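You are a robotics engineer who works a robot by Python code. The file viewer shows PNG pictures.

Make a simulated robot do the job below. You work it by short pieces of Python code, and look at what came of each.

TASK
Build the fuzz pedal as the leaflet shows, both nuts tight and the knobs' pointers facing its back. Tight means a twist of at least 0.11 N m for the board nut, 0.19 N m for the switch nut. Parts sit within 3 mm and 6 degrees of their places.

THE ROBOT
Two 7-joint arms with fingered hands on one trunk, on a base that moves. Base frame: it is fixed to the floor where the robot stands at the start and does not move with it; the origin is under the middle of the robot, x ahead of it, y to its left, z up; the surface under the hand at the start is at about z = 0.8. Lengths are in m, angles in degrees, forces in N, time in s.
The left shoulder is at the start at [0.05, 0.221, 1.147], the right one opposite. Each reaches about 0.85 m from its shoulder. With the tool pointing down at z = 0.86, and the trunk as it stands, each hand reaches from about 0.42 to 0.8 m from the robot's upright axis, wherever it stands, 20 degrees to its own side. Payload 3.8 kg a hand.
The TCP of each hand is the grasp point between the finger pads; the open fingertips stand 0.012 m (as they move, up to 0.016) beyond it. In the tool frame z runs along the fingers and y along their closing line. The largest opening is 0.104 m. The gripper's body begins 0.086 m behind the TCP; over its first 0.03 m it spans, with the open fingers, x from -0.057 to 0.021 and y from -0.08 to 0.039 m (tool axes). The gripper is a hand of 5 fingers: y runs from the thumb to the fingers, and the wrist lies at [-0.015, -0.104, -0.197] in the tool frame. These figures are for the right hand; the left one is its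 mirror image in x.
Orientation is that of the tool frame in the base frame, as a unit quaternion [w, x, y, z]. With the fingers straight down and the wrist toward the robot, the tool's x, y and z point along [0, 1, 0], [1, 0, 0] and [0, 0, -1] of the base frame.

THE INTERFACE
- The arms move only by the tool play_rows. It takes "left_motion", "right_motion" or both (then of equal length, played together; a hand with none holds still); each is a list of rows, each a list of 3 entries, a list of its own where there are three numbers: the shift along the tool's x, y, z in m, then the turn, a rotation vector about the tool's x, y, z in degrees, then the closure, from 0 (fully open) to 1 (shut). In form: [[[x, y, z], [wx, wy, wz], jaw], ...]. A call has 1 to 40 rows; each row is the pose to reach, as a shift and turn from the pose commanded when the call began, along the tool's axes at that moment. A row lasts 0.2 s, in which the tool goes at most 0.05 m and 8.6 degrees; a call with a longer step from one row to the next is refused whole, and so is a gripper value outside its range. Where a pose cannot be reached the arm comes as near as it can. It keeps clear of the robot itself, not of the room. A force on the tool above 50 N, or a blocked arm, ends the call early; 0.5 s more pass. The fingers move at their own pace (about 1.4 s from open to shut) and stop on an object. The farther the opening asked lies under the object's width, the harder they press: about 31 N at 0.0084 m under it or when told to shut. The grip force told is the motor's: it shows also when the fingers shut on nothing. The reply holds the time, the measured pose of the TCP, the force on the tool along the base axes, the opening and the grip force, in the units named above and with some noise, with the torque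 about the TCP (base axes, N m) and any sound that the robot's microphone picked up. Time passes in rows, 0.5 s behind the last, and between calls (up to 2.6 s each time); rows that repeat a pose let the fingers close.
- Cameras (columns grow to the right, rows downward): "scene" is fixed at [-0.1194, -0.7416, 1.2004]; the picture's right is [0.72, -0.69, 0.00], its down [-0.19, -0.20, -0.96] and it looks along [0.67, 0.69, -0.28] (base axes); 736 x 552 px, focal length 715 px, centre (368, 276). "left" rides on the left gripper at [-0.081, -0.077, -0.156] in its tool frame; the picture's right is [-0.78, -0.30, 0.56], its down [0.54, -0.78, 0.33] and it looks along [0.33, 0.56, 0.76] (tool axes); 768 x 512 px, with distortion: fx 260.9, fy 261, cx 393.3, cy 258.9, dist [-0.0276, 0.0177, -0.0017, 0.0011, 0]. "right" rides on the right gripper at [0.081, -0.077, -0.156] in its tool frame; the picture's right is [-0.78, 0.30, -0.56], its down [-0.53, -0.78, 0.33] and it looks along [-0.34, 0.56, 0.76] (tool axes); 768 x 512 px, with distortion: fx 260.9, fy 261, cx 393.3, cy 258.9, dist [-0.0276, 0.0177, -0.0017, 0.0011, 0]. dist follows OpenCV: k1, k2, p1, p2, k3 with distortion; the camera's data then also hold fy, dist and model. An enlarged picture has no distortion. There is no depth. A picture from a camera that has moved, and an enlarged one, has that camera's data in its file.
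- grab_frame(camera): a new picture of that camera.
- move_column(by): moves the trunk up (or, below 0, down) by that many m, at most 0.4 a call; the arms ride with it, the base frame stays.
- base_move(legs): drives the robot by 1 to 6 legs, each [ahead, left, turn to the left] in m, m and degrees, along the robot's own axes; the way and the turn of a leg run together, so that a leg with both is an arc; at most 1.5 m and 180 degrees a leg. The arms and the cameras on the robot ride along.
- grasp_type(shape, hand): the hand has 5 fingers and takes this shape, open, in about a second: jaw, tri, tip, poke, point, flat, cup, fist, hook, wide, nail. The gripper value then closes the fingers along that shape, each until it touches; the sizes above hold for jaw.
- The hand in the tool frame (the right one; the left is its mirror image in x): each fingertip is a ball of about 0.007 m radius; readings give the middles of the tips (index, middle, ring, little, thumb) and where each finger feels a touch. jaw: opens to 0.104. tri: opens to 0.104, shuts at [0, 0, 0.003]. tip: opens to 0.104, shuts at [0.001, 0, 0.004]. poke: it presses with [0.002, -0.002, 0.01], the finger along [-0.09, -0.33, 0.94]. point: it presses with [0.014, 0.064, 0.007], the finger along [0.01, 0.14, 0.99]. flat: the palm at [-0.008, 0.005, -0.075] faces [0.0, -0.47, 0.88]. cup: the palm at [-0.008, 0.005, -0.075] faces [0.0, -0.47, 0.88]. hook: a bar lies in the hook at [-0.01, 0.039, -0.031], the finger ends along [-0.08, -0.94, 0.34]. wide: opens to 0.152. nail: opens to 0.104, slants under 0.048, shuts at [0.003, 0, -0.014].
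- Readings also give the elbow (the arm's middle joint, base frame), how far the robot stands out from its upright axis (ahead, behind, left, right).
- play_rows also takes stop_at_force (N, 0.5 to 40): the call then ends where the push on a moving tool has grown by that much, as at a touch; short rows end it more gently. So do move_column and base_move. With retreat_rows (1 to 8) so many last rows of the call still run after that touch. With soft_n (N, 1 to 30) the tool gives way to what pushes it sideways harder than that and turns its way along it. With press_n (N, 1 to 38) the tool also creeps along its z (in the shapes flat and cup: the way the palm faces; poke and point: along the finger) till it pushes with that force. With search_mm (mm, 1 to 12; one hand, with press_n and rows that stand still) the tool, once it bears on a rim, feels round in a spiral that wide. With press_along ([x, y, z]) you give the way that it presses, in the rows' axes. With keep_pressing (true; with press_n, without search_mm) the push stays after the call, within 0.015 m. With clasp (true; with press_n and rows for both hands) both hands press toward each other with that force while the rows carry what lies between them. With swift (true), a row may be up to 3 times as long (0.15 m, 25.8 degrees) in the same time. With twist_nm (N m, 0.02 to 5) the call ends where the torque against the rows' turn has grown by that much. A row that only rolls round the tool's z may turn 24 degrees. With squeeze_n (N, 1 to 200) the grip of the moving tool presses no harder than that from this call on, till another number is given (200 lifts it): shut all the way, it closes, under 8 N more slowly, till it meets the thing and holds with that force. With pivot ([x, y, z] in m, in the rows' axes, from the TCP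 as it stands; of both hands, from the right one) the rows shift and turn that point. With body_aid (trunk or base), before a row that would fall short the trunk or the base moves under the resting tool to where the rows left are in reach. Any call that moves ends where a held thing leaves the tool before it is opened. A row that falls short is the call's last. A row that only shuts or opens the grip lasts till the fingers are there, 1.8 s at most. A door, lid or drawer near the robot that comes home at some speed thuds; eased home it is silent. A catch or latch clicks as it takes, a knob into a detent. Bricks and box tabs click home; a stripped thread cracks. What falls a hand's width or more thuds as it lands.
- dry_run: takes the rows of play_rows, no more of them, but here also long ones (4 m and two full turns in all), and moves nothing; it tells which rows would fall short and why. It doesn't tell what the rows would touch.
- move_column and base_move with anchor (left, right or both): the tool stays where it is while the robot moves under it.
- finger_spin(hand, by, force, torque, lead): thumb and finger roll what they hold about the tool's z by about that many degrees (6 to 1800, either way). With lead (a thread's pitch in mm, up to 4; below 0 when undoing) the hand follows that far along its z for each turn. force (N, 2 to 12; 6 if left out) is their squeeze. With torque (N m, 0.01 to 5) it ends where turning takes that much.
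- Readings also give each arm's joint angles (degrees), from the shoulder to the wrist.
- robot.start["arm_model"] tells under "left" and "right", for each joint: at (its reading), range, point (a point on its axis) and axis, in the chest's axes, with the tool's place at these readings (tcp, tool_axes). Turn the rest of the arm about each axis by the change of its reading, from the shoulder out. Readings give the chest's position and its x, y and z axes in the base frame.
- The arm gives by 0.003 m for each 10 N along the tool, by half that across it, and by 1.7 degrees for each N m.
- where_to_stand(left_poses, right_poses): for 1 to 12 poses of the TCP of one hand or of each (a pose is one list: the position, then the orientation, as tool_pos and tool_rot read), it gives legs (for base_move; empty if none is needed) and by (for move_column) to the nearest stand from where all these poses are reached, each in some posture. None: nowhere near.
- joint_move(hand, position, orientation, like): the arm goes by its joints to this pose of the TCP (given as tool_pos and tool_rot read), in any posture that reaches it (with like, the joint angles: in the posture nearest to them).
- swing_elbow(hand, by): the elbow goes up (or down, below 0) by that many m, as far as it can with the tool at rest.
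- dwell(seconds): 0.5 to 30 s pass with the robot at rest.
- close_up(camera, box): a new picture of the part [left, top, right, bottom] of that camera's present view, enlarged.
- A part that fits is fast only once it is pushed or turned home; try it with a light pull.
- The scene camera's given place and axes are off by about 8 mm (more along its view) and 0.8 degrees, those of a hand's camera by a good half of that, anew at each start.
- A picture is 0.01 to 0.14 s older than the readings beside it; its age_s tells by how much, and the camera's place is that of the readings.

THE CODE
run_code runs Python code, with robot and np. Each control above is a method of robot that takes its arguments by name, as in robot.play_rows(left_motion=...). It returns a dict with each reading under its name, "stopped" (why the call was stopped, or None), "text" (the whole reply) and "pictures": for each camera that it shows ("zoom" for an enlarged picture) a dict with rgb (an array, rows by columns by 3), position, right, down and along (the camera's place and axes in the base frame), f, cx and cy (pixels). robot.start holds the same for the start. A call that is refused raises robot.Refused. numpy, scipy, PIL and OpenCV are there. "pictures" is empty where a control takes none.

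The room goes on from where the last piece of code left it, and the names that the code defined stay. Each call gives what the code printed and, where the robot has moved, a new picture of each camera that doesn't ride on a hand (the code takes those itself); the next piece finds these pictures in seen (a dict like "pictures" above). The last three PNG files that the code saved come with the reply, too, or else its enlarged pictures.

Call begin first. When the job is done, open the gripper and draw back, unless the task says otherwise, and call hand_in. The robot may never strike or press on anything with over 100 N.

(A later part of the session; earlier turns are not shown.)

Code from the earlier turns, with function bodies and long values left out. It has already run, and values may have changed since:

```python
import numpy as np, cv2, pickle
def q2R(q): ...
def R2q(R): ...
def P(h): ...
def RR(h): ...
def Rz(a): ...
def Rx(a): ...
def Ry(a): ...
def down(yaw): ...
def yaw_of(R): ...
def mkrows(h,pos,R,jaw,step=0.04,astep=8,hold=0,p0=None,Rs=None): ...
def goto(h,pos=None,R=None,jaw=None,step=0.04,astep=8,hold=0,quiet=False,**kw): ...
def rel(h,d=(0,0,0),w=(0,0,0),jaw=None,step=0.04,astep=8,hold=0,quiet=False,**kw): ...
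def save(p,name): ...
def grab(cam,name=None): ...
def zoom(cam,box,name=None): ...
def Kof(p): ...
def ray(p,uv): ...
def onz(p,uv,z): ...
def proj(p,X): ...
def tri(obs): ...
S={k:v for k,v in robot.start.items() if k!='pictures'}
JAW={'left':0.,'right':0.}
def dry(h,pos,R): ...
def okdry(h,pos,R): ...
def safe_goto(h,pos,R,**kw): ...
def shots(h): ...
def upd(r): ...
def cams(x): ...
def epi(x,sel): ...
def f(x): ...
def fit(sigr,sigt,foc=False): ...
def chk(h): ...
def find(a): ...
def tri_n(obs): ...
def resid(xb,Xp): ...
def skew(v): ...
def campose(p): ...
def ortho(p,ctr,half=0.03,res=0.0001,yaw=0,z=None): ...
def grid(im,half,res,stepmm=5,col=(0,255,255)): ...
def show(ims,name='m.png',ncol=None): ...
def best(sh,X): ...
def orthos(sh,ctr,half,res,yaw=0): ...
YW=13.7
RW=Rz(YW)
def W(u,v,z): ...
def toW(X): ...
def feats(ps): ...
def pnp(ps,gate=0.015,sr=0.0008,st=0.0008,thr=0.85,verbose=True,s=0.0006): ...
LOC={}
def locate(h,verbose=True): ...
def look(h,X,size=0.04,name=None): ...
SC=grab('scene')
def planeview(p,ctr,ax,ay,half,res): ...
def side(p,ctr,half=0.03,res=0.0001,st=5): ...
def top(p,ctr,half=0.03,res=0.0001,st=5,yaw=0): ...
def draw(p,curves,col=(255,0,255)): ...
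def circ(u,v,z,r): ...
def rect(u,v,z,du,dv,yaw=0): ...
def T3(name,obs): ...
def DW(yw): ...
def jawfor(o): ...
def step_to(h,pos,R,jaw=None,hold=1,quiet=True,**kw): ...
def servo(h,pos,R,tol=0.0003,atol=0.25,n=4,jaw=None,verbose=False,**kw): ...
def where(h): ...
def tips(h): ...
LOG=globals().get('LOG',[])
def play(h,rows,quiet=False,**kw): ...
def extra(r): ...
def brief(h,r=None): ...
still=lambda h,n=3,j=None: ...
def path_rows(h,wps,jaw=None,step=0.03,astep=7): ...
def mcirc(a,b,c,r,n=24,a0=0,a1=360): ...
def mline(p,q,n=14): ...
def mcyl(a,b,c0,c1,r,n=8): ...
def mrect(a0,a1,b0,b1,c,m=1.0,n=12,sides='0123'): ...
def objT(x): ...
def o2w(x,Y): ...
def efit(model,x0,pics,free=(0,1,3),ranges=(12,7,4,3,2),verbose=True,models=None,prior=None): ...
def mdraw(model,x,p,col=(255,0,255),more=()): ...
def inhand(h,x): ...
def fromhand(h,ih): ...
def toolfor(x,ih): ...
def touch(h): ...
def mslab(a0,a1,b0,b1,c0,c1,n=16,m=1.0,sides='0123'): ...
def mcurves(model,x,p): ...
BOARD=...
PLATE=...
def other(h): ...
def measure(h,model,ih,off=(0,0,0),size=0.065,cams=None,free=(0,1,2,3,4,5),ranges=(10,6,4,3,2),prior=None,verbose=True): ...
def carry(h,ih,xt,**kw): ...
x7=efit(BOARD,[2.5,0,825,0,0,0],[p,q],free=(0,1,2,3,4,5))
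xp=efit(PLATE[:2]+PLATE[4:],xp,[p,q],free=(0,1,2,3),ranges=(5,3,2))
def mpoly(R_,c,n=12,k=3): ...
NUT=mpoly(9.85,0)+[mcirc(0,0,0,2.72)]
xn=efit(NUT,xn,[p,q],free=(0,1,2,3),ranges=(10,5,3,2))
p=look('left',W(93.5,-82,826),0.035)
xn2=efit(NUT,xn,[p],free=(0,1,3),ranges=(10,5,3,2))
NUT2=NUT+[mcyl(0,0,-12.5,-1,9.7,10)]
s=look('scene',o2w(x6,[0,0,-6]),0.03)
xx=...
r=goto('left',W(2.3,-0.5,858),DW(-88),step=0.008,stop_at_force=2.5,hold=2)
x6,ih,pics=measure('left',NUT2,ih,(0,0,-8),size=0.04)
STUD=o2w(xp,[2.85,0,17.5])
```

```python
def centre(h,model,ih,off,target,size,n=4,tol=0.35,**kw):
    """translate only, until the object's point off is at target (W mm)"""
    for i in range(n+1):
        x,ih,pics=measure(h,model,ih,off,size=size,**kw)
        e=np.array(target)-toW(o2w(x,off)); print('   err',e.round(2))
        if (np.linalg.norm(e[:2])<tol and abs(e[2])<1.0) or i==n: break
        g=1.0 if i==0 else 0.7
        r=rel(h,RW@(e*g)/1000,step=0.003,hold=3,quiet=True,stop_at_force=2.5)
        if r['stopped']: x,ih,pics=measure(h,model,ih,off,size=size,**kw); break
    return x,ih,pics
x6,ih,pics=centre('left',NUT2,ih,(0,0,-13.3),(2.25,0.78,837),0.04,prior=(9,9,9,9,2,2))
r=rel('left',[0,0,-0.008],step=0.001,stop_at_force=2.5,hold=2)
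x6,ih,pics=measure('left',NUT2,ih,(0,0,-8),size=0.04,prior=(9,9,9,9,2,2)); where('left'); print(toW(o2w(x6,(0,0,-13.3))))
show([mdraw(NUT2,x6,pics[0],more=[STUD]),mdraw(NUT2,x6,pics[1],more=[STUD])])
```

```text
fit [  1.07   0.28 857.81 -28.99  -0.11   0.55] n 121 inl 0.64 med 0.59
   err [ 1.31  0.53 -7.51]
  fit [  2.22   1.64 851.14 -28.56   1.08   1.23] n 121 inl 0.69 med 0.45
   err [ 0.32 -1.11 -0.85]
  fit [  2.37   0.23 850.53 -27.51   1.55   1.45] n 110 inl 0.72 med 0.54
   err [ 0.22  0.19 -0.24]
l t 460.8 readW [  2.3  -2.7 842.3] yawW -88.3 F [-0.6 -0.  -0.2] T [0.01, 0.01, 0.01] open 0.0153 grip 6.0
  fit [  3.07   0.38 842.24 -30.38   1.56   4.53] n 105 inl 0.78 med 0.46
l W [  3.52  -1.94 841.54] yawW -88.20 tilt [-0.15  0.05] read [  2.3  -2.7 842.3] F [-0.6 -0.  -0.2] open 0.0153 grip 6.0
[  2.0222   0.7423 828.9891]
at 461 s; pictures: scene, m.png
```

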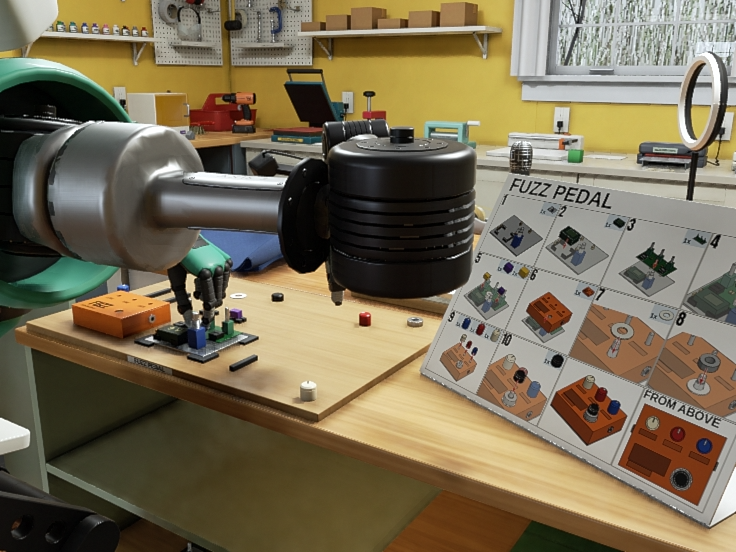

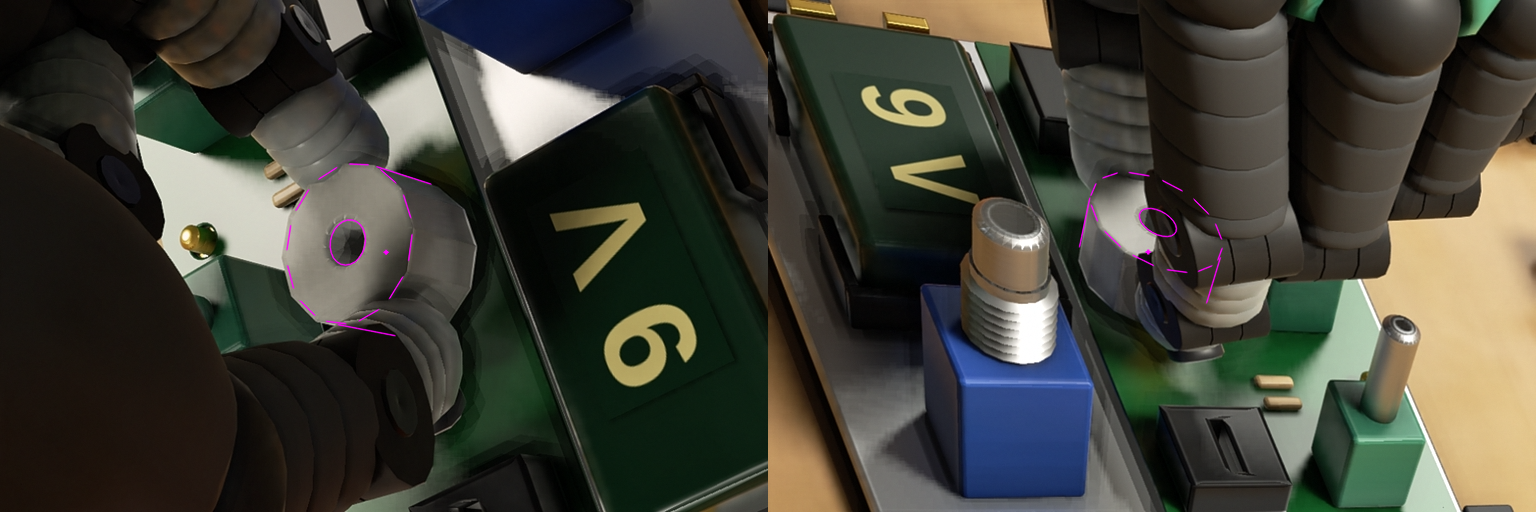

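```python
r=rel('left',RW@[-0.001,0.0002,0],hold=2,quiet=True)
r=rel('left',[0,0,-0.006],step=0.0007,stop_at_force=2.5,hold=2)
x6,ih,pics=measure('left',NUT2,ih,(0,0,-8),size=0.04,prior=(9,9,9,9,2,2)); where('left'); print(toW(o2w(x6,(0,0,-13.3)))); tips('left')
show([mdraw(NUT2,x6,pics[0],more=[STUD]),mdraw(NUT2,x6,pics[1],more=[STUD])])
```

```text
l t 463.2 readW [  1.7  -1.5 839.4] yawW -88.3 F [1.2 1.8 0. ] T [-0.03, -0.01, 0.01] open 0.0152 grip 5.8
   > stopped in row 6 (left hand): the force on the tool changed by as much as was asked; the commanded pose now lies on the row's line, as far along as the tool got
  fit [  2.38   0.57 841.69 -30.82  -1.12   0.08] n 100 inl 0.72 med 0.57
l W [  2.76  -2.49 840.4 ] yawW -88.17 tilt [-0.01 -0.02] read [  1.7  -1.5 839.4] F [1.2 1.8 0. ] open 0.0152 grip 5.8
[  2.3631   0.3145 828.3935]
  index [  1.7 -14.3 836.2] middle [ 10.2   0.7 898.7] thumb [  1.8  16.1 837.3] mid [  1.8   0.9 836.7] {'left_touch': [[0.0001, 0.0067, 0.0045], None, None, None, [-0.0004, -0.0125, 0.0024]]}
at 463 s; pictures: scene, m.png
```

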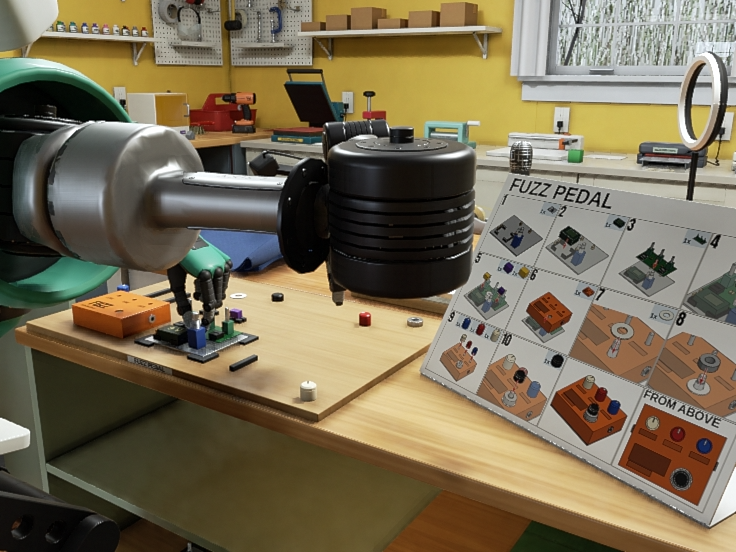

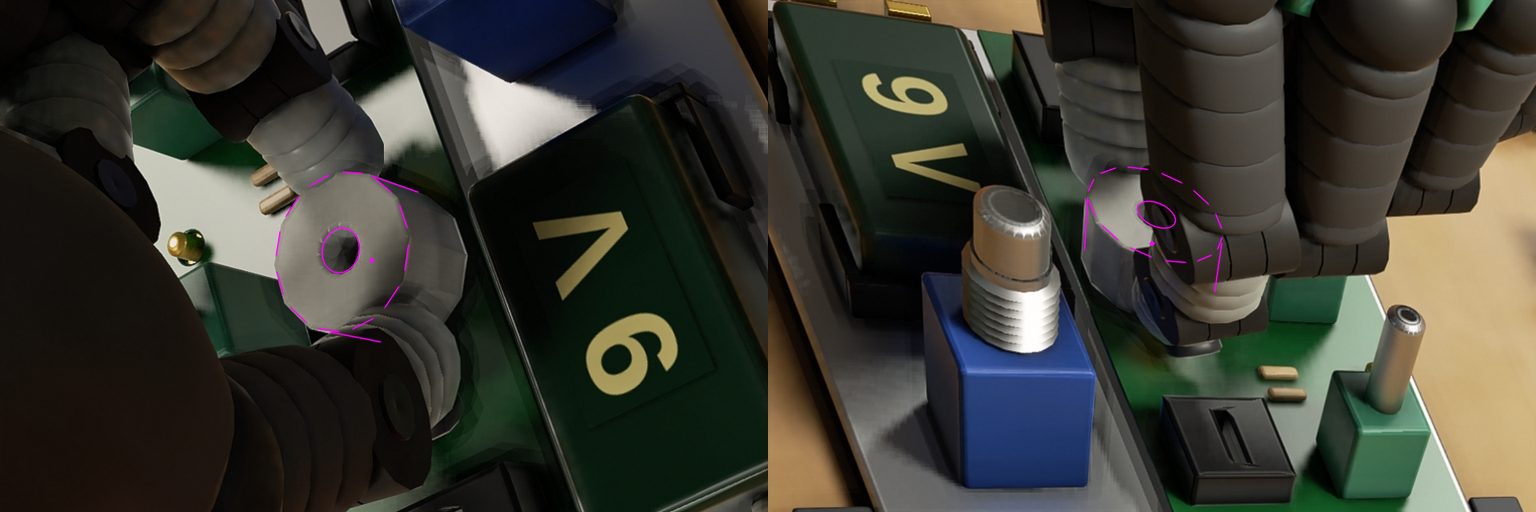

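```python
r=rel('left',RW@[0,0.001,0],jaw=jawfor(26),hold=2)
servo('left',W(2.3,0.7,840.8),DW(-88.2),tol=0.0006,atol=0.7,n=3); tips('left')
def nutpose(x0,cams=('left','right'),model=None,size=0.04,ranges=(8,5,3,2),free=(0,1,2,3)):
    pics=[]
    for c in cams:
        if c!='scene': locate(c,verbose=False)
        pics.append(look(c,o2w(x0,(0,0,-6)),size))
    model=model or NUT2
    return efit(model,x0,pics,free=free,ranges=ranges),pics
x6[4:]=0
x6,pics=nutpose(x6)
def spin(h,**kw):
    r=upd(robot.finger_spin(hand=h,**kw)); LOG.append((h,'spin',kw,r['text'])); JAW[h]=jawfor(S[h+'_opening']*1000); brief(h); extra(r); return r
r=spin('left',by=180,force=6,torque=0.12,lead=1.0)
print([k for k in r if not k.startswith(('left_','right_'))])
x6,pics=nutpose(x6); where('left'); tips('left')
show([mdraw(NUT2,x6,pics[0],more=[STUD]),mdraw(NUT2,x6,pics[1],more=[STUD])])
```

```text
l t 465.1 readW [  2.4  -0.5 839.3] yawW -88.3 F [ 0.3 -0.2 -0.1] T [-0.03, 0.05, 0.02] open 0.0258 grip 0.0
l W [  2.53   0.46 840.43] yawW -88.18 tilt [-0.01 -0.05] read [  2.2   1.6 839.3] F [0.  0.1 0.8] open 0.0258 grip 0.0
  index [  4.1 -19.5 836.7] middle [ 10.3   3.4 887.1] thumb [  1.7  21.8 838.3] mid [  2.9   1.2 837.5] {}
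  fit [  2.55   0.76 841.25 -30.94   0.     0.  ] n 112 inl 0.49 med 1.10
l t 480.8 readW [  2.1   1.9 839.3] yawW -88.2 F [ 0.5 -0.5  0.1] T [0.01, -0.04, 0.02] open 0.0271 grip 0.2
   > fingers rolled: 179.0
   > strokes: 6
['stopped', 'text', 't', 'trunk travel left (down, up)', 'robot x, y, heading', 'stands out', 'chest position', 'chest axes', 'fingers rolled', 'strokes', 'pictures']
  fit [  2.91   0.41 840.54 -35.22   0.     0.  ] n 111 inl 0.59 med 0.73
l W [  2.38   0.78 840.48] yawW -88.17 tilt [-0.01 -0.04] read [  2.1   1.9 839.3] F [ 0.5 -0.5  0.1] open 0.0271 grip 0.2
  index [  2.6 -18.6 836.5] middle [ 10.4   4.  892.3] thumb [  2.6  21.4 838. ] mid [  2.6   1.4 837.2] {}
at 481 s; pictures: scene, m.png
```

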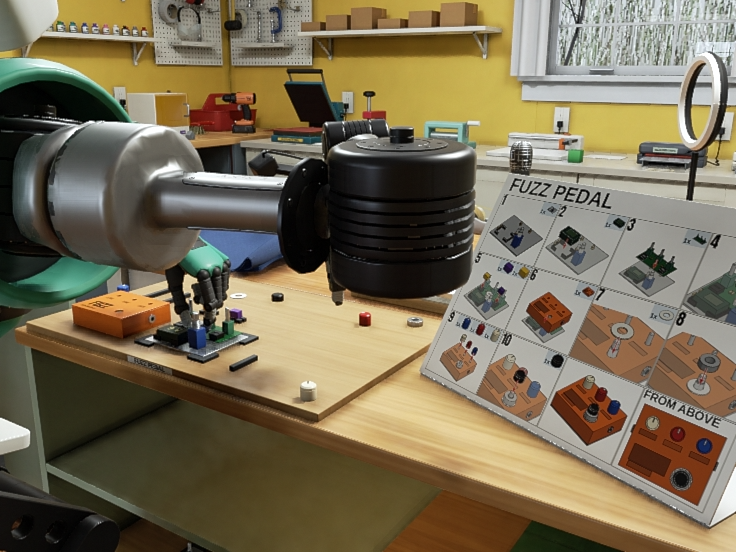

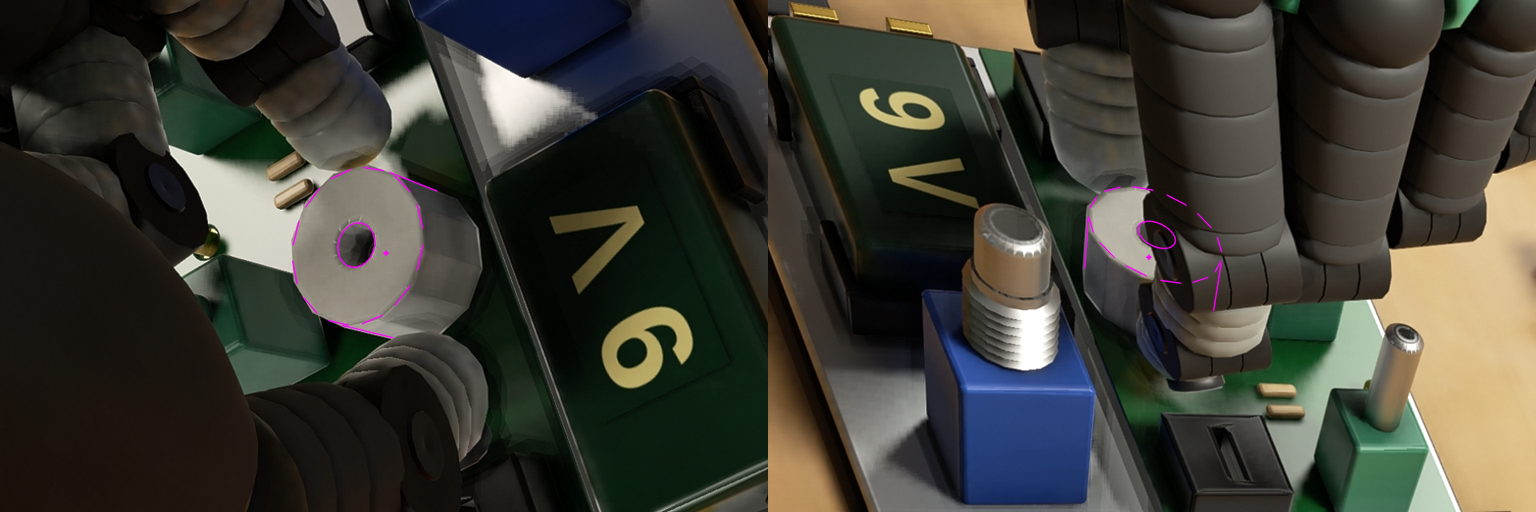

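```python
rel('left',[0,0,-0.0007],hold=1,quiet=True)
r=spin('left',by=360,force=6,torque=0.14,lead=1.5)
x6[2]-=1.2
x6,pics=nutpose(x6); where('left'); tips('left')
show([mdraw(NUT2,x6,pics[0],more=[STUD]),pics[1]['rgb']])
```

```text
l t 506.5 readW [  1.3   2.1 838.7] yawW -88.2 F [ 0.  -0.8  0.3] T [0.0, -0.04, -0.03] open 0.0252 grip 0.1
   > fingers rolled: 359.0
   > strokes: 11
  fit [  2.89   0.06 839.34 -38.79   0.     0.  ] n 113 inl 0.72 med 0.62
l W [  1.99   0.68 838.58] yawW -88.15 tilt [-0.   -0.03] read [  1.3   2.1 838.7] F [ 0.  -0.8  0.3] open 0.0252 grip 0.1
  index [  1.6 -18.6 834.8] middle [ 10.1   3.5 884.5] thumb [  2.8  20.8 836. ] mid [  2.2   1.1 835.4] {}
at 506 s; pictures: scene, m.png
```

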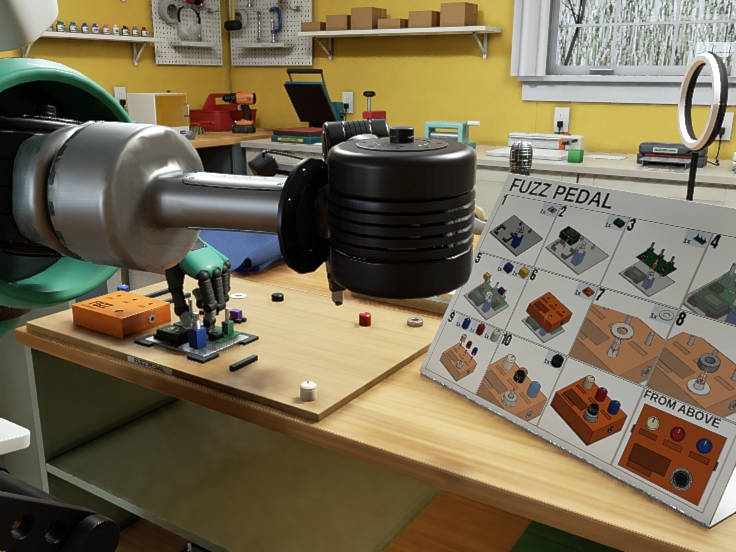

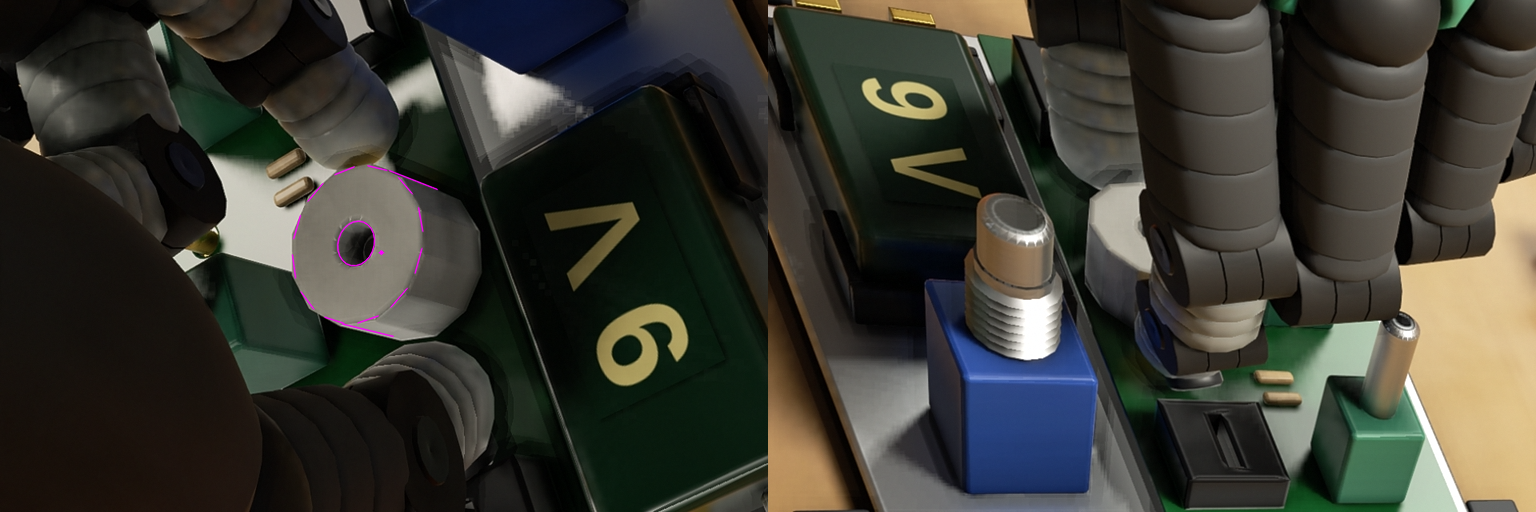

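```python
r=spin('left',by=540,force=6,torque=0.14,lead=1.1)
x6[2]-=1.0
x6,pics=nutpose(x6); where('left'); tips('left')
s=look('scene',W(2,0,835),0.04)
show([mdraw(NUT2,x6,pics[0],more=[STUD]),s['rgb']])
```

```text
l t 550.1 readW [  2.3   0.2 840.9] yawW -125.7 F [2.7 2.  2. ] T [-0.11, 0.09, 0.05] open 0.0182 grip 0.1
   > fingers rolled: 460.0
   > strokes: 14
   > stopped: the twist at the wrist rose to the torque asked for
  fit [  1.93  -0.36 839.11 -38.97   0.     0.  ] n 94 inl 0.63 med 0.76
l W [  2.83  -0.39 840.72] yawW -125.71 tilt [-0.69 -1.06] read [  2.3   0.2 840.9] F [2.7 2.  2. ] open 0.0182 grip 0.1
  index [ -6.7 -14.2 836.9] middle [ 12.5  -1.1 899.1] thumb [ 10.2  16.7 837.8] mid [  1.7   1.2 837.3] {'left_touch': [[-0.006, 0.0299, -0.0094], None, None, None, None]}
at 550 s; pictures: scene, m.png
```

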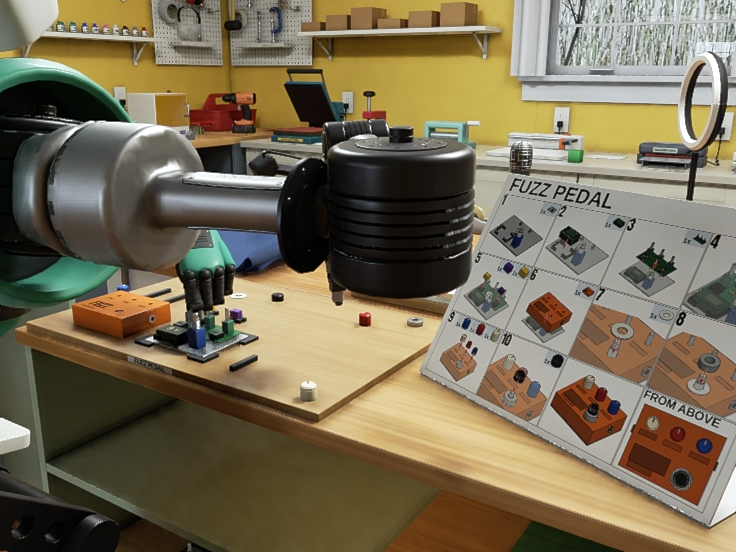

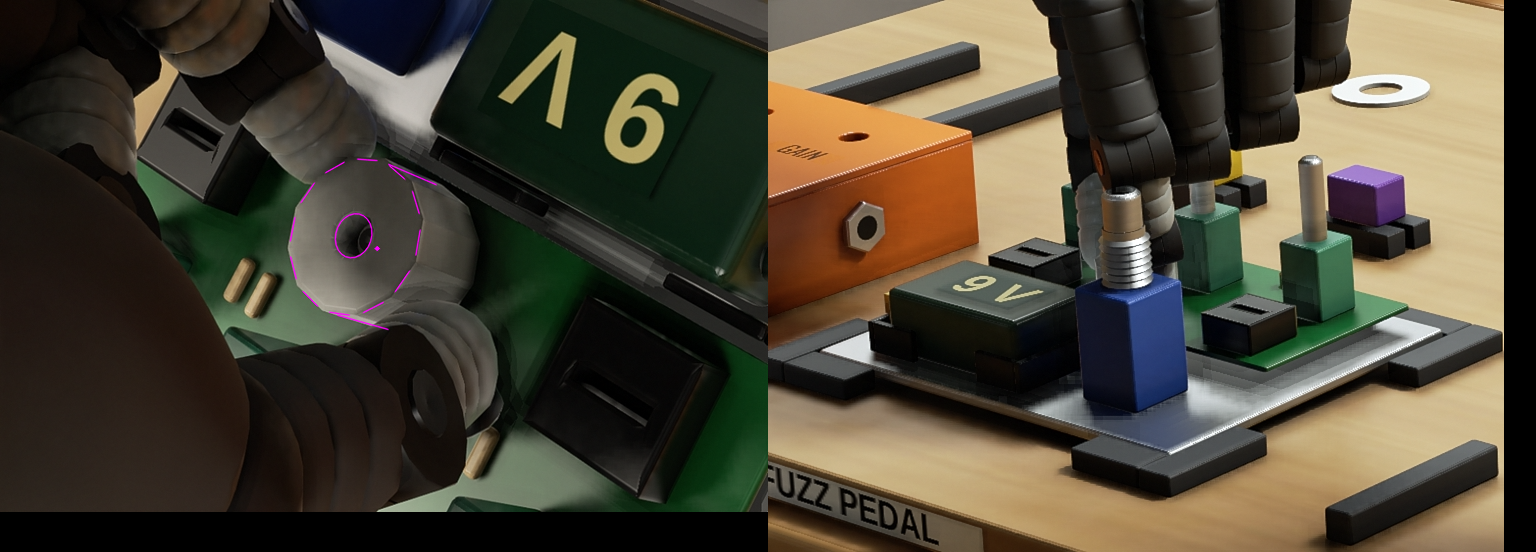

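```python
r=rel('left',[0,0,0],[0,0,15],hold=1,astep=4); touch('left')
r=rel('left',[0,0,0],[0,0,22],jaw=jawfor(26),hold=1,astep=4); touch('left')
r=rel('left',[0,0,0.065],step=0.01,hold=2)
locate('left'); locate('right')
p=look('left',W(2,0,832),0.07); q=look('right',W(2,0,832),0.07)
x7=efit(BOARD,x7,[p,q],free=(0,1,2,3)); xp=efit(PLATE[:1]+PLATE[4:],xp,[p,q],free=(0,1,3),ranges=(7,5,3,2))
p=look('left',W(2,0,832),0.03); q=look('right',W(2,0,832),0.03)
x6=efit(NUT2,[2.3,0.3,838.8,-38,0,0],[p,q],free=(0,1,2,3))
NB=NUT2+mpoly(9.85,-13.3)
show([mdraw(NB,x6,p),mdraw(NB,x6,q),p['rgb'],q['rgb']],ncol=2)
```

```text
l t 551.6 readW [  1.2  -1.2 840.6] yawW -110.6 F [-0.4  0.3 -0.3] T [0.0, -0.01, 0.01] open 0.0183 grip 0.0
  touch None
l t 553.7 readW [  2.4  -0.7 841.7] yawW -88.8 F [0.3 0.1 0. ] T [-0.02, 0.01, -0.02] open 0.0276 grip 0.0
  touch None
l t 555.5 readW [  3.1  -0.2 905.5] yawW -88.6 F [0.2 0.1 0.2] T [-0.01, 0.0, 0.04] open 0.0276 grip 0.1
  pnp 366 near 40 of 675 rot [ 0.06 -0.05  0.07] shift [-0.52 -0.71 -0.42] sd [0.1  0.14 0.1 ]
  tool W [  3.25  -0.55 905.47] yawW -88.72 tilt [ 0.27 -1.04]  reading W [  3.1  -0.2 905.5]
  pnp 173 near 33 of 424 rot [ 0.02  0.05 -0.07] shift [-1.72 -0.98  0.34] sd [0.19 0.23 0.22]
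  tool W [  24.2  -235.43  926.5 ] yawW 39.93 tilt [0.19 0.03]  reading W [  23.9 -236.2  925.6]
  fit [  2.71  -0.6  825.66   0.18  -0.2    0.19] n 218 inl 0.67 med 0.60
  fit [ -1.15  -0.31 817.45   0.61   0.     0.  ] n 86 inl 0.66 med 0.61
  fit [  2.16  -0.3  838.69 -38.43   0.     0.  ] n 150 inl 0.65 med 0.76
at 556 s; pictures: scene, m.png
```

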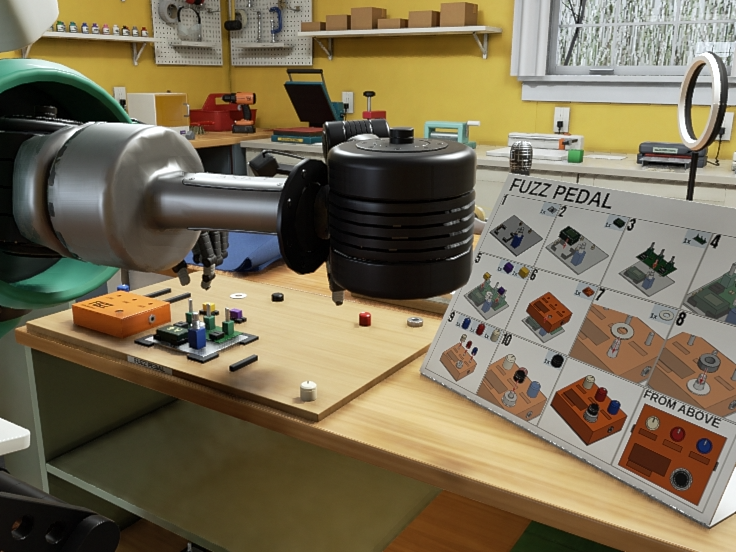

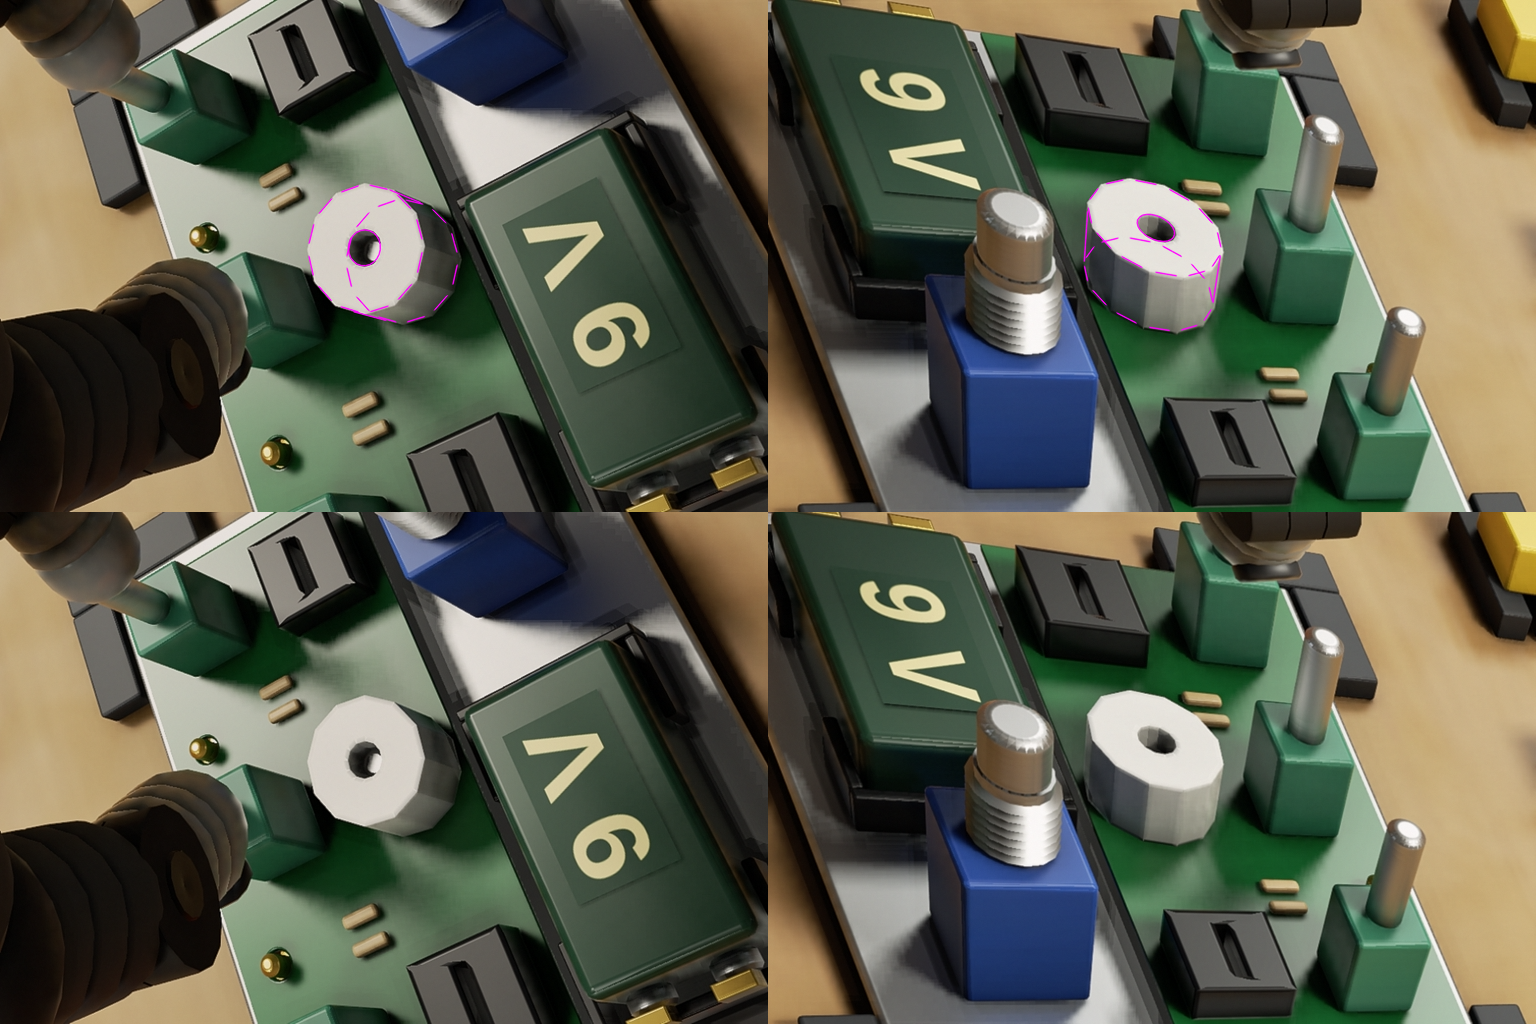

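```python
add=r'''
def torque(h,n=6):
    T=[];Fs=[]
    for i in range(n):
        upd(robot.dwell(seconds=0.5)); T.append(S[h+'_ft_torque']); Fs.append(S[h+'_mean force'] if h+'_mean force' in S else S[h+'_ft_force'])
    return RW.T@np.mean(T,axis=0),RW.T@np.mean(Fs,axis=0)
'''
exec(add); open('lib.py','a').write(add)
step_to('left',W(2.2,-0.2,870),DW(-68.4),jaw=jawfor(25),hold=1)
servo('left',W(2.2,-0.2,852),DW(-68.4),tol=0.0006,atol=0.7,n=2)
r=step_to('left',W(2.2,-0.2,839),DW(-68.4),step=0.003,stop_at_force=2.5,hold=1)
servo('left',W(2.2,-0.2,839),DW(-68.4),tol=0.0006,atol=0.7,n=2,stop_at_force=3); tips('left')
T0,F0=torque('left'); print('zero',T0.round(3),F0.round(2))
r=rel('left',jaw=0.93,hold=3,squeeze_n=16); touch('left')
T,F=torque('left',4); print((T-T0).round(3),(F-F0).round(2))
x6,pics=nutpose(x6); tips('left')
show([mdraw(NUT2,x6,pics[0]),pics[1]['rgb']])
```

```text
l W [  1.45  -0.02 851.98] yawW -68.33 tilt [-0.18  0.07] read [  0.8   0.2 852. ] F [-0.9 -0.7 -0.6] open 0.0249 grip 0.0
l W [  1.83   0.   838.43] yawW -68.54 tilt [ 0.01 -0.23] read [  2.1   0.1 838.4] F [ 0.7 -0.2  0.4] open 0.025 grip 0.1
  index [  7.7 -18.1 834.6] middle [  9.1   7.  885.2] thumb [ -5.5  18.3 835.2] mid [  1.1   0.1 834.9] {'left_touch': [None, None, None, None, [-0.0076, -0.0235, 0.0037]]}
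zero [-0.01  -0.005 -0.002] [ 0.62 -0.35  0.01]
l t 565.4 readW [  2.7   0.5 838.3] yawW -68.4 F [0.5 0.  0. ] T [0.02, 0.01, 0.04] open 0.0162 grip 15.9
  touch [[-0.0021, 0.0107, 0.0045], None, None, None, [-0.001, -0.0087, 0.0031]]
[0.007 0.015 0.024] [ 0.21  1.3  -0.13]
  fit [  2.11  -0.5  838.97 -38.12   0.     0.  ] n 125 inl 0.55 med 0.88
  index [  6.  -14.6 834.8] middle [  8.7   5.4 896.2] thumb [ -3.8  12.8 834.8] mid [  1.1  -0.9 834.8] {'left_touch': [[-0.0021, 0.0113, 0.0044], None, None, None, [-0.0006, -0.0097, 0.0031]]}
at 567 s; pictures: scene, m.png
```

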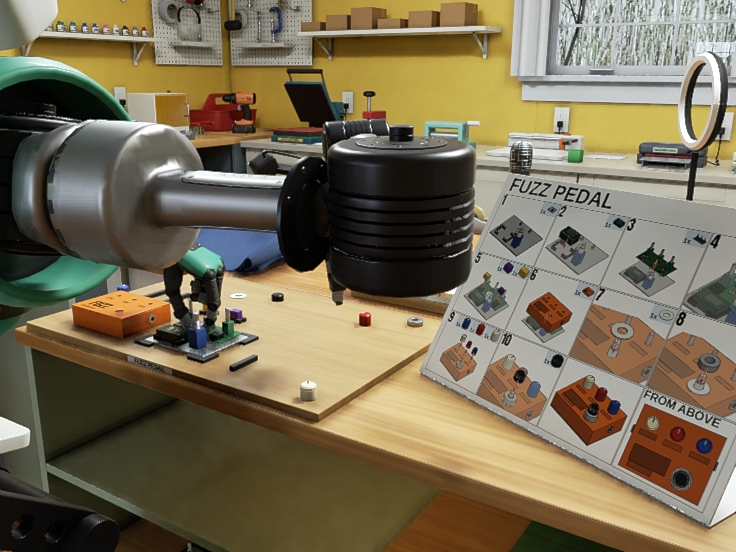

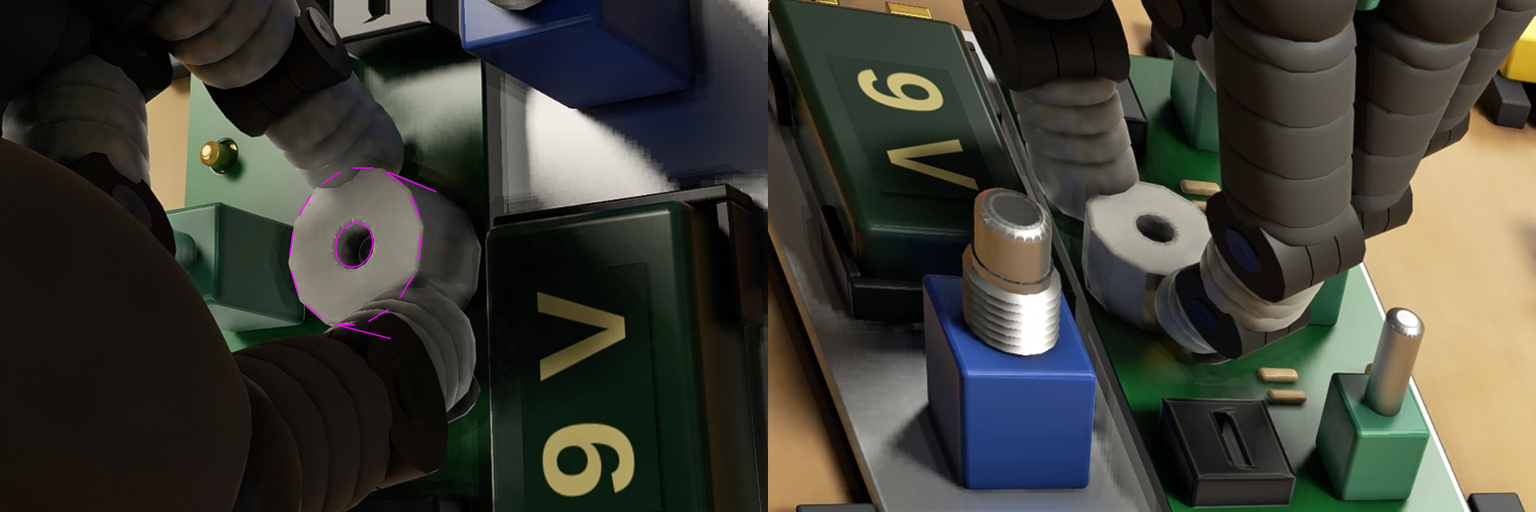

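```python
def turnlog(h,x,model,T0,F0,target,dmax,dstep=4,cams=None,size=0.04):
    tot=0
    while tot<dmax:
        r=rel(h,[0,0,0],[0,0,-dstep],astep=2,hold=1,quiet=True); tot+=dstep
        T,F=torque(h,4); T=T-T0
        locate(h,verbose=False); p=look(h,o2w(x,(0,0,-3)),size)
        cand=[efit(model,[*x[:3],x[3]-d,0,0],[p],free=(0,1,3),ranges=(4,3,2),verbose=False) for d in (dstep/2,)]
        x=cand[0]
        print('yaw %.1f'%(yaw_of(LOC[h]['R'])-YW),'T',T.round(3),'F',(F-F0).round(1),'nut',x[:4].round(1),'open',S[h+'_opening'],S[h+'_gripper_force'],S.get(h+'_touch'))
        if T[2]>target or r['stopped'] or S[h+'_gripper_force']<3: break
    return x,p
x6,p=turnlog('left',x6,NUT,T0,F0,0.155,32)
q=look('right',W(2,0,832),0.04)
show([mdraw(NUT,x6,p),q['rgb']])
```

```text
yaw -72.4 T [ 0.006 -0.012  0.057] F [0.6 2.1 0. ] nut [  2.   -0.1 839.  -39.9] open 0.0162 16.3 [[-0.0013, 0.0116, 0.0035], None, None, None, [-0.0018, -0.0088, 0.0031]]
yaw -76.3 T [-0.01  -0.003  0.052] F [ 0.4  1.5 -0.1] nut [  1.8  -0.2 839.  -41.6] open 0.0162 15.7 [[-0.0019, 0.0109, 0.0043], None, None, None, [-0.0023, -0.0086, 0.0032]]
yaw -80.3 T [ 0.016  0.031 -0.003] F [-1.9  0.   0. ] nut [  2.4  -0.2 839.  -45.3] open 0.0172 7.5 [[-0.0003, 0.0097, 0.0032], None, None, None, [0.0003, -0.0091, 0.004]]
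yaw -84.4 T [ 0.017 -0.008 -0.026] F [-3.7  0.7 -0.1] nut [  3.1  -0.3 839.  -41.8] open 0.0158 15.9 [[0.0004, 0.0101, 0.0034], None, None, None, [0.0001, -0.009, 0.0028]]
yaw -88.1 T [-0.01  -0.014  0.067] F [-3.5  0.2 -0.1] nut [  3.4  -0.1 839.  -42.1] open 0.0153 16.1 [[-0.001, 0.0097, 0.0036], None, None, None, [0.0, -0.0088, 0.0026]]
yaw -92.1 T [-0.002  0.031  0.049] F [-3.6  0.6  0.2] nut [  3.1   0.1 839.  -45. ] open 0.0151 16.3 [[-0.0004, 0.0107, 0.0035], None, None, None, [-0.0002, -0.0091, 0.0033]]
yaw -96.3 T [0.004 0.011 0.072] F [-4.1  1.7  0. ] nut [  3.4   0.  839.  -45.2] open 0.0151 16.1 [[0.0002, 0.0096, 0.0034], None, None, None, [0.0001, -0.009, 0.0025]]
yaw -100.4 T [-0.001  0.023  0.084] F [-5.2  2.5  0.1] nut [  3.6   0.2 839.  -41.2] open 0.0141 16.0 [[-0.0002, 0.0075, 0.0022], None, None, None, [0.0031, -0.008, 0.0015]]
at 591 s; pictures: scene, m.png
```

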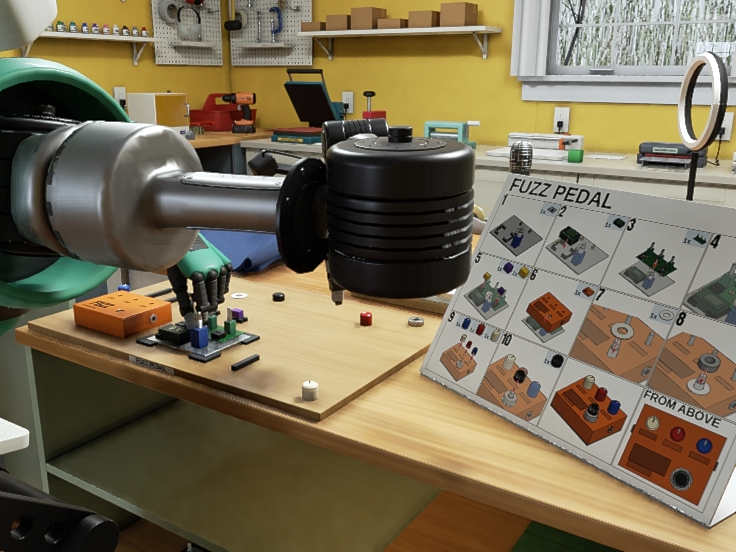

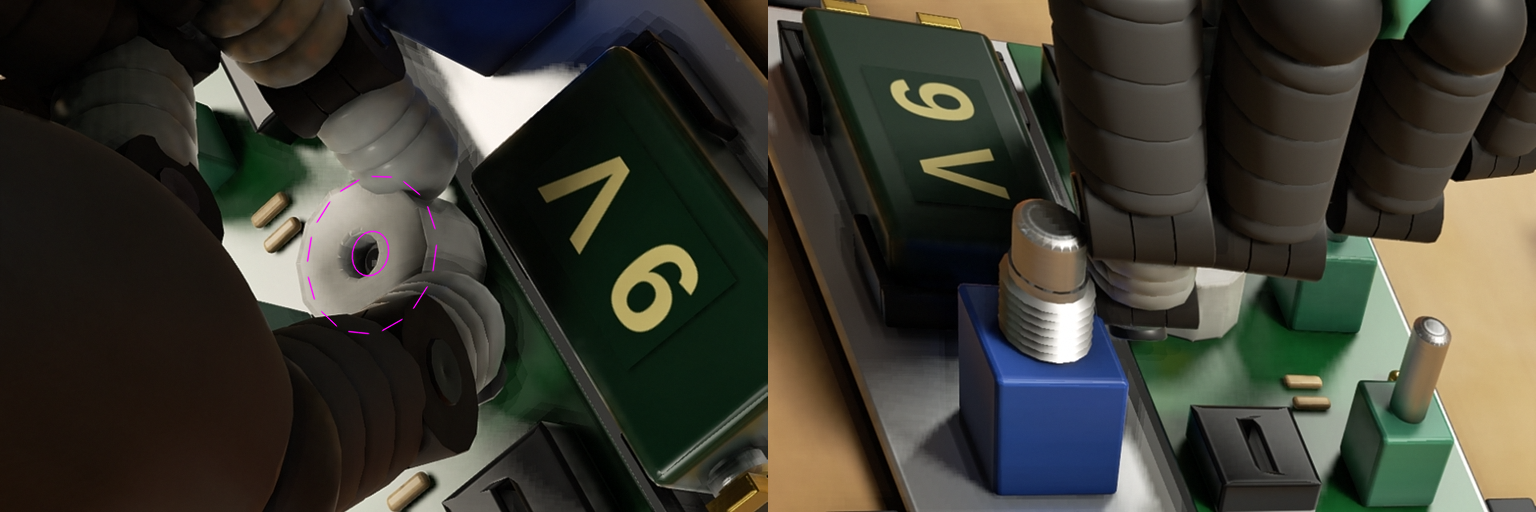

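```python
pb=pics[0]
r=rel('left',jaw=jawfor(24),hold=2); touch('left')
r=rel('left',[0,0,0],[0,0,12],hold=2,astep=4); touch('left')
locate('left'); locate('right'); p=look('left',W(2,0,836),0.03); q=look('right',W(2,0,836),0.03); tips('left')
x8=efit(NUT,[2.5,0,839,-38,0,0],[p],free=(0,1,3),ranges=(12,8,5,3,2))
show([top(pb,W(2.1,-0.4,839),0.016,0.00006,0),top(p,W(*x8[:3]),0.016,0.00006,0),top(q,W(*x8[:3]),0.016,0.00006,0)])
```

```text
l t 593.3 readW [ -1.9   0.1 838.5] yawW -100.3 F [0.8 0.9 0. ] T [-0.01, 0.03, 0.05] open 0.0269 grip 0.1
  touch [[-0.0093, 0.0276, -0.0104], None, None, None, None]
l t 594.8 readW [  1.   -0.7 838.6] yawW -88.5 F [-0.1 -0.2  0. ] T [0.02, 0.01, 0.0] open 0.0254 grip 0.0
  touch None
  pnp 290 near 4 of 598 rot [0.04 0.01 0.05] shift [ 0.3  -0.3   0.96] sd [0.27 0.22 0.19]
  tool W [  1.67  -0.26 838.42] yawW -88.66 tilt [ 0.04 -0.6 ]  reading W [  1.   -0.7 838.6]
  pnp 163 near 30 of 397 rot [ 0.   -0.03 -0.08] shift [-1.1  -1.01 -0.13] sd [0.19 0.25 0.24]
  tool W [  24.03 -235.21  926.76] yawW 39.89 tilt [0.2  0.01]  reading W [  24.2 -236.   924.8]
  index [  2.1 -19.2 833.8] middle [ 10.8   5.2 886.2] thumb [  1.4  19.9 837. ] mid [  1.8   0.4 835.4] {}
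  fit [  4.04  -0.81 839.   -46.     0.     0.  ] n 58 inl 0.76 med 0.51
at 595 s; pictures: scene, m.png
```

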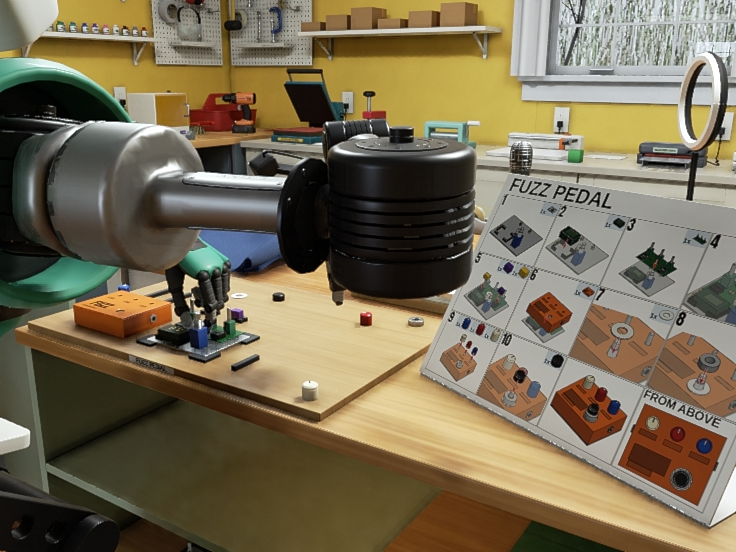

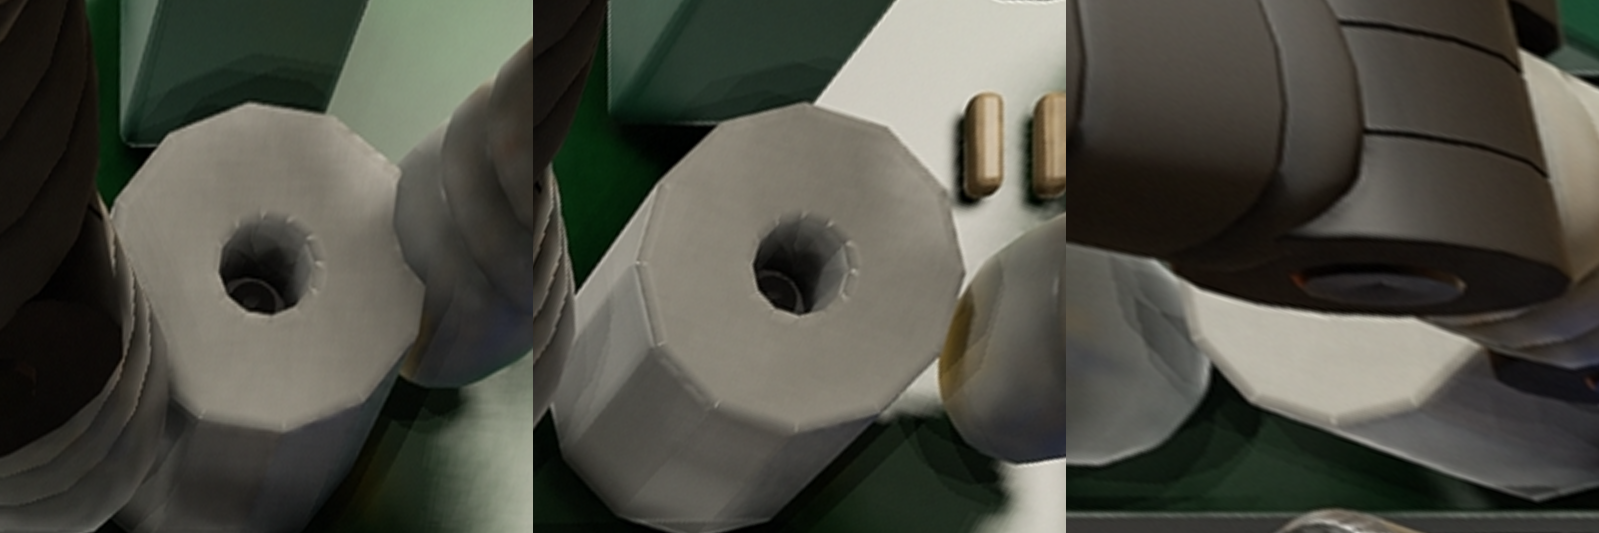

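```python
now=grab('scene')
def shift(a,b,box):
    x0,y0,x1,y1=box
    A=cv2.cvtColor(np.asarray(a['rgb']).astype(np.uint8),cv2.COLOR_RGB2GRAY).astype(np.float32); B=cv2.cvtColor(np.asarray(b['rgb']).astype(np.uint8),cv2.COLOR_RGB2GRAY).astype(np.float32)
    Wm=np.array([[1,0,x0],[0,1,y0]],np.float32)
    try: cc,Wm=cv2.findTransformECC(A[y0:y1,x0:x1],B,Wm,cv2.MOTION_TRANSLATION,(3,100,1e-5),None,3)
    except Exception as e: return 'fail'
    return (Wm[:,2]-[x0,y0]).round(2),round(cc,3)
for k,box in dict(leaflet=(560,330,700,480),mic=(505,138,540,172),window=(600,20,690,100),cream=(295,375,325,408),encl=(68,300,130,340),red=(352,308,378,328),snut=(402,312,428,332),bar=(225,352,262,375),corner=(300,405,340,430),label=(122,350,176,378),tableL=(10,315,50,350),washer=(228,289,250,302),tableedge=(440,470,520,520)).items():
    print(k,shift(SC,now,box))
show([zoom('scene',[0,280,200,430])['rgb'],zoom('scene',[270,300,470,450])['rgb']])
```

```text
leaflet (array([ 0.01, -0.01]), 1.0)
mic (array([0.02, 0.01]), 0.998)
window (array([0., 0.]), 0.998)
cream (array([ 1.65, -0.53]), 0.992)
encl (array([1.43, 0.  ]), 0.891)
red (array([ 0.87, -0.33]), 0.947)
snut (array([ 0.76, -0.27]), 0.986)
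bar (array([ 1.48, -0.09]), 0.946)
corner (array([ 1.85, -0.51]), 0.978)
label (array([2.34, 0.1 ]), 0.943)
tableL (array([ 1.38, -0.13]), 0.96)
washer (array([ 1.49, -0.06]), 0.917)
tableedge (array([0.72, 0.19]), 1.0)
at 595 s; pictures: m.png
```

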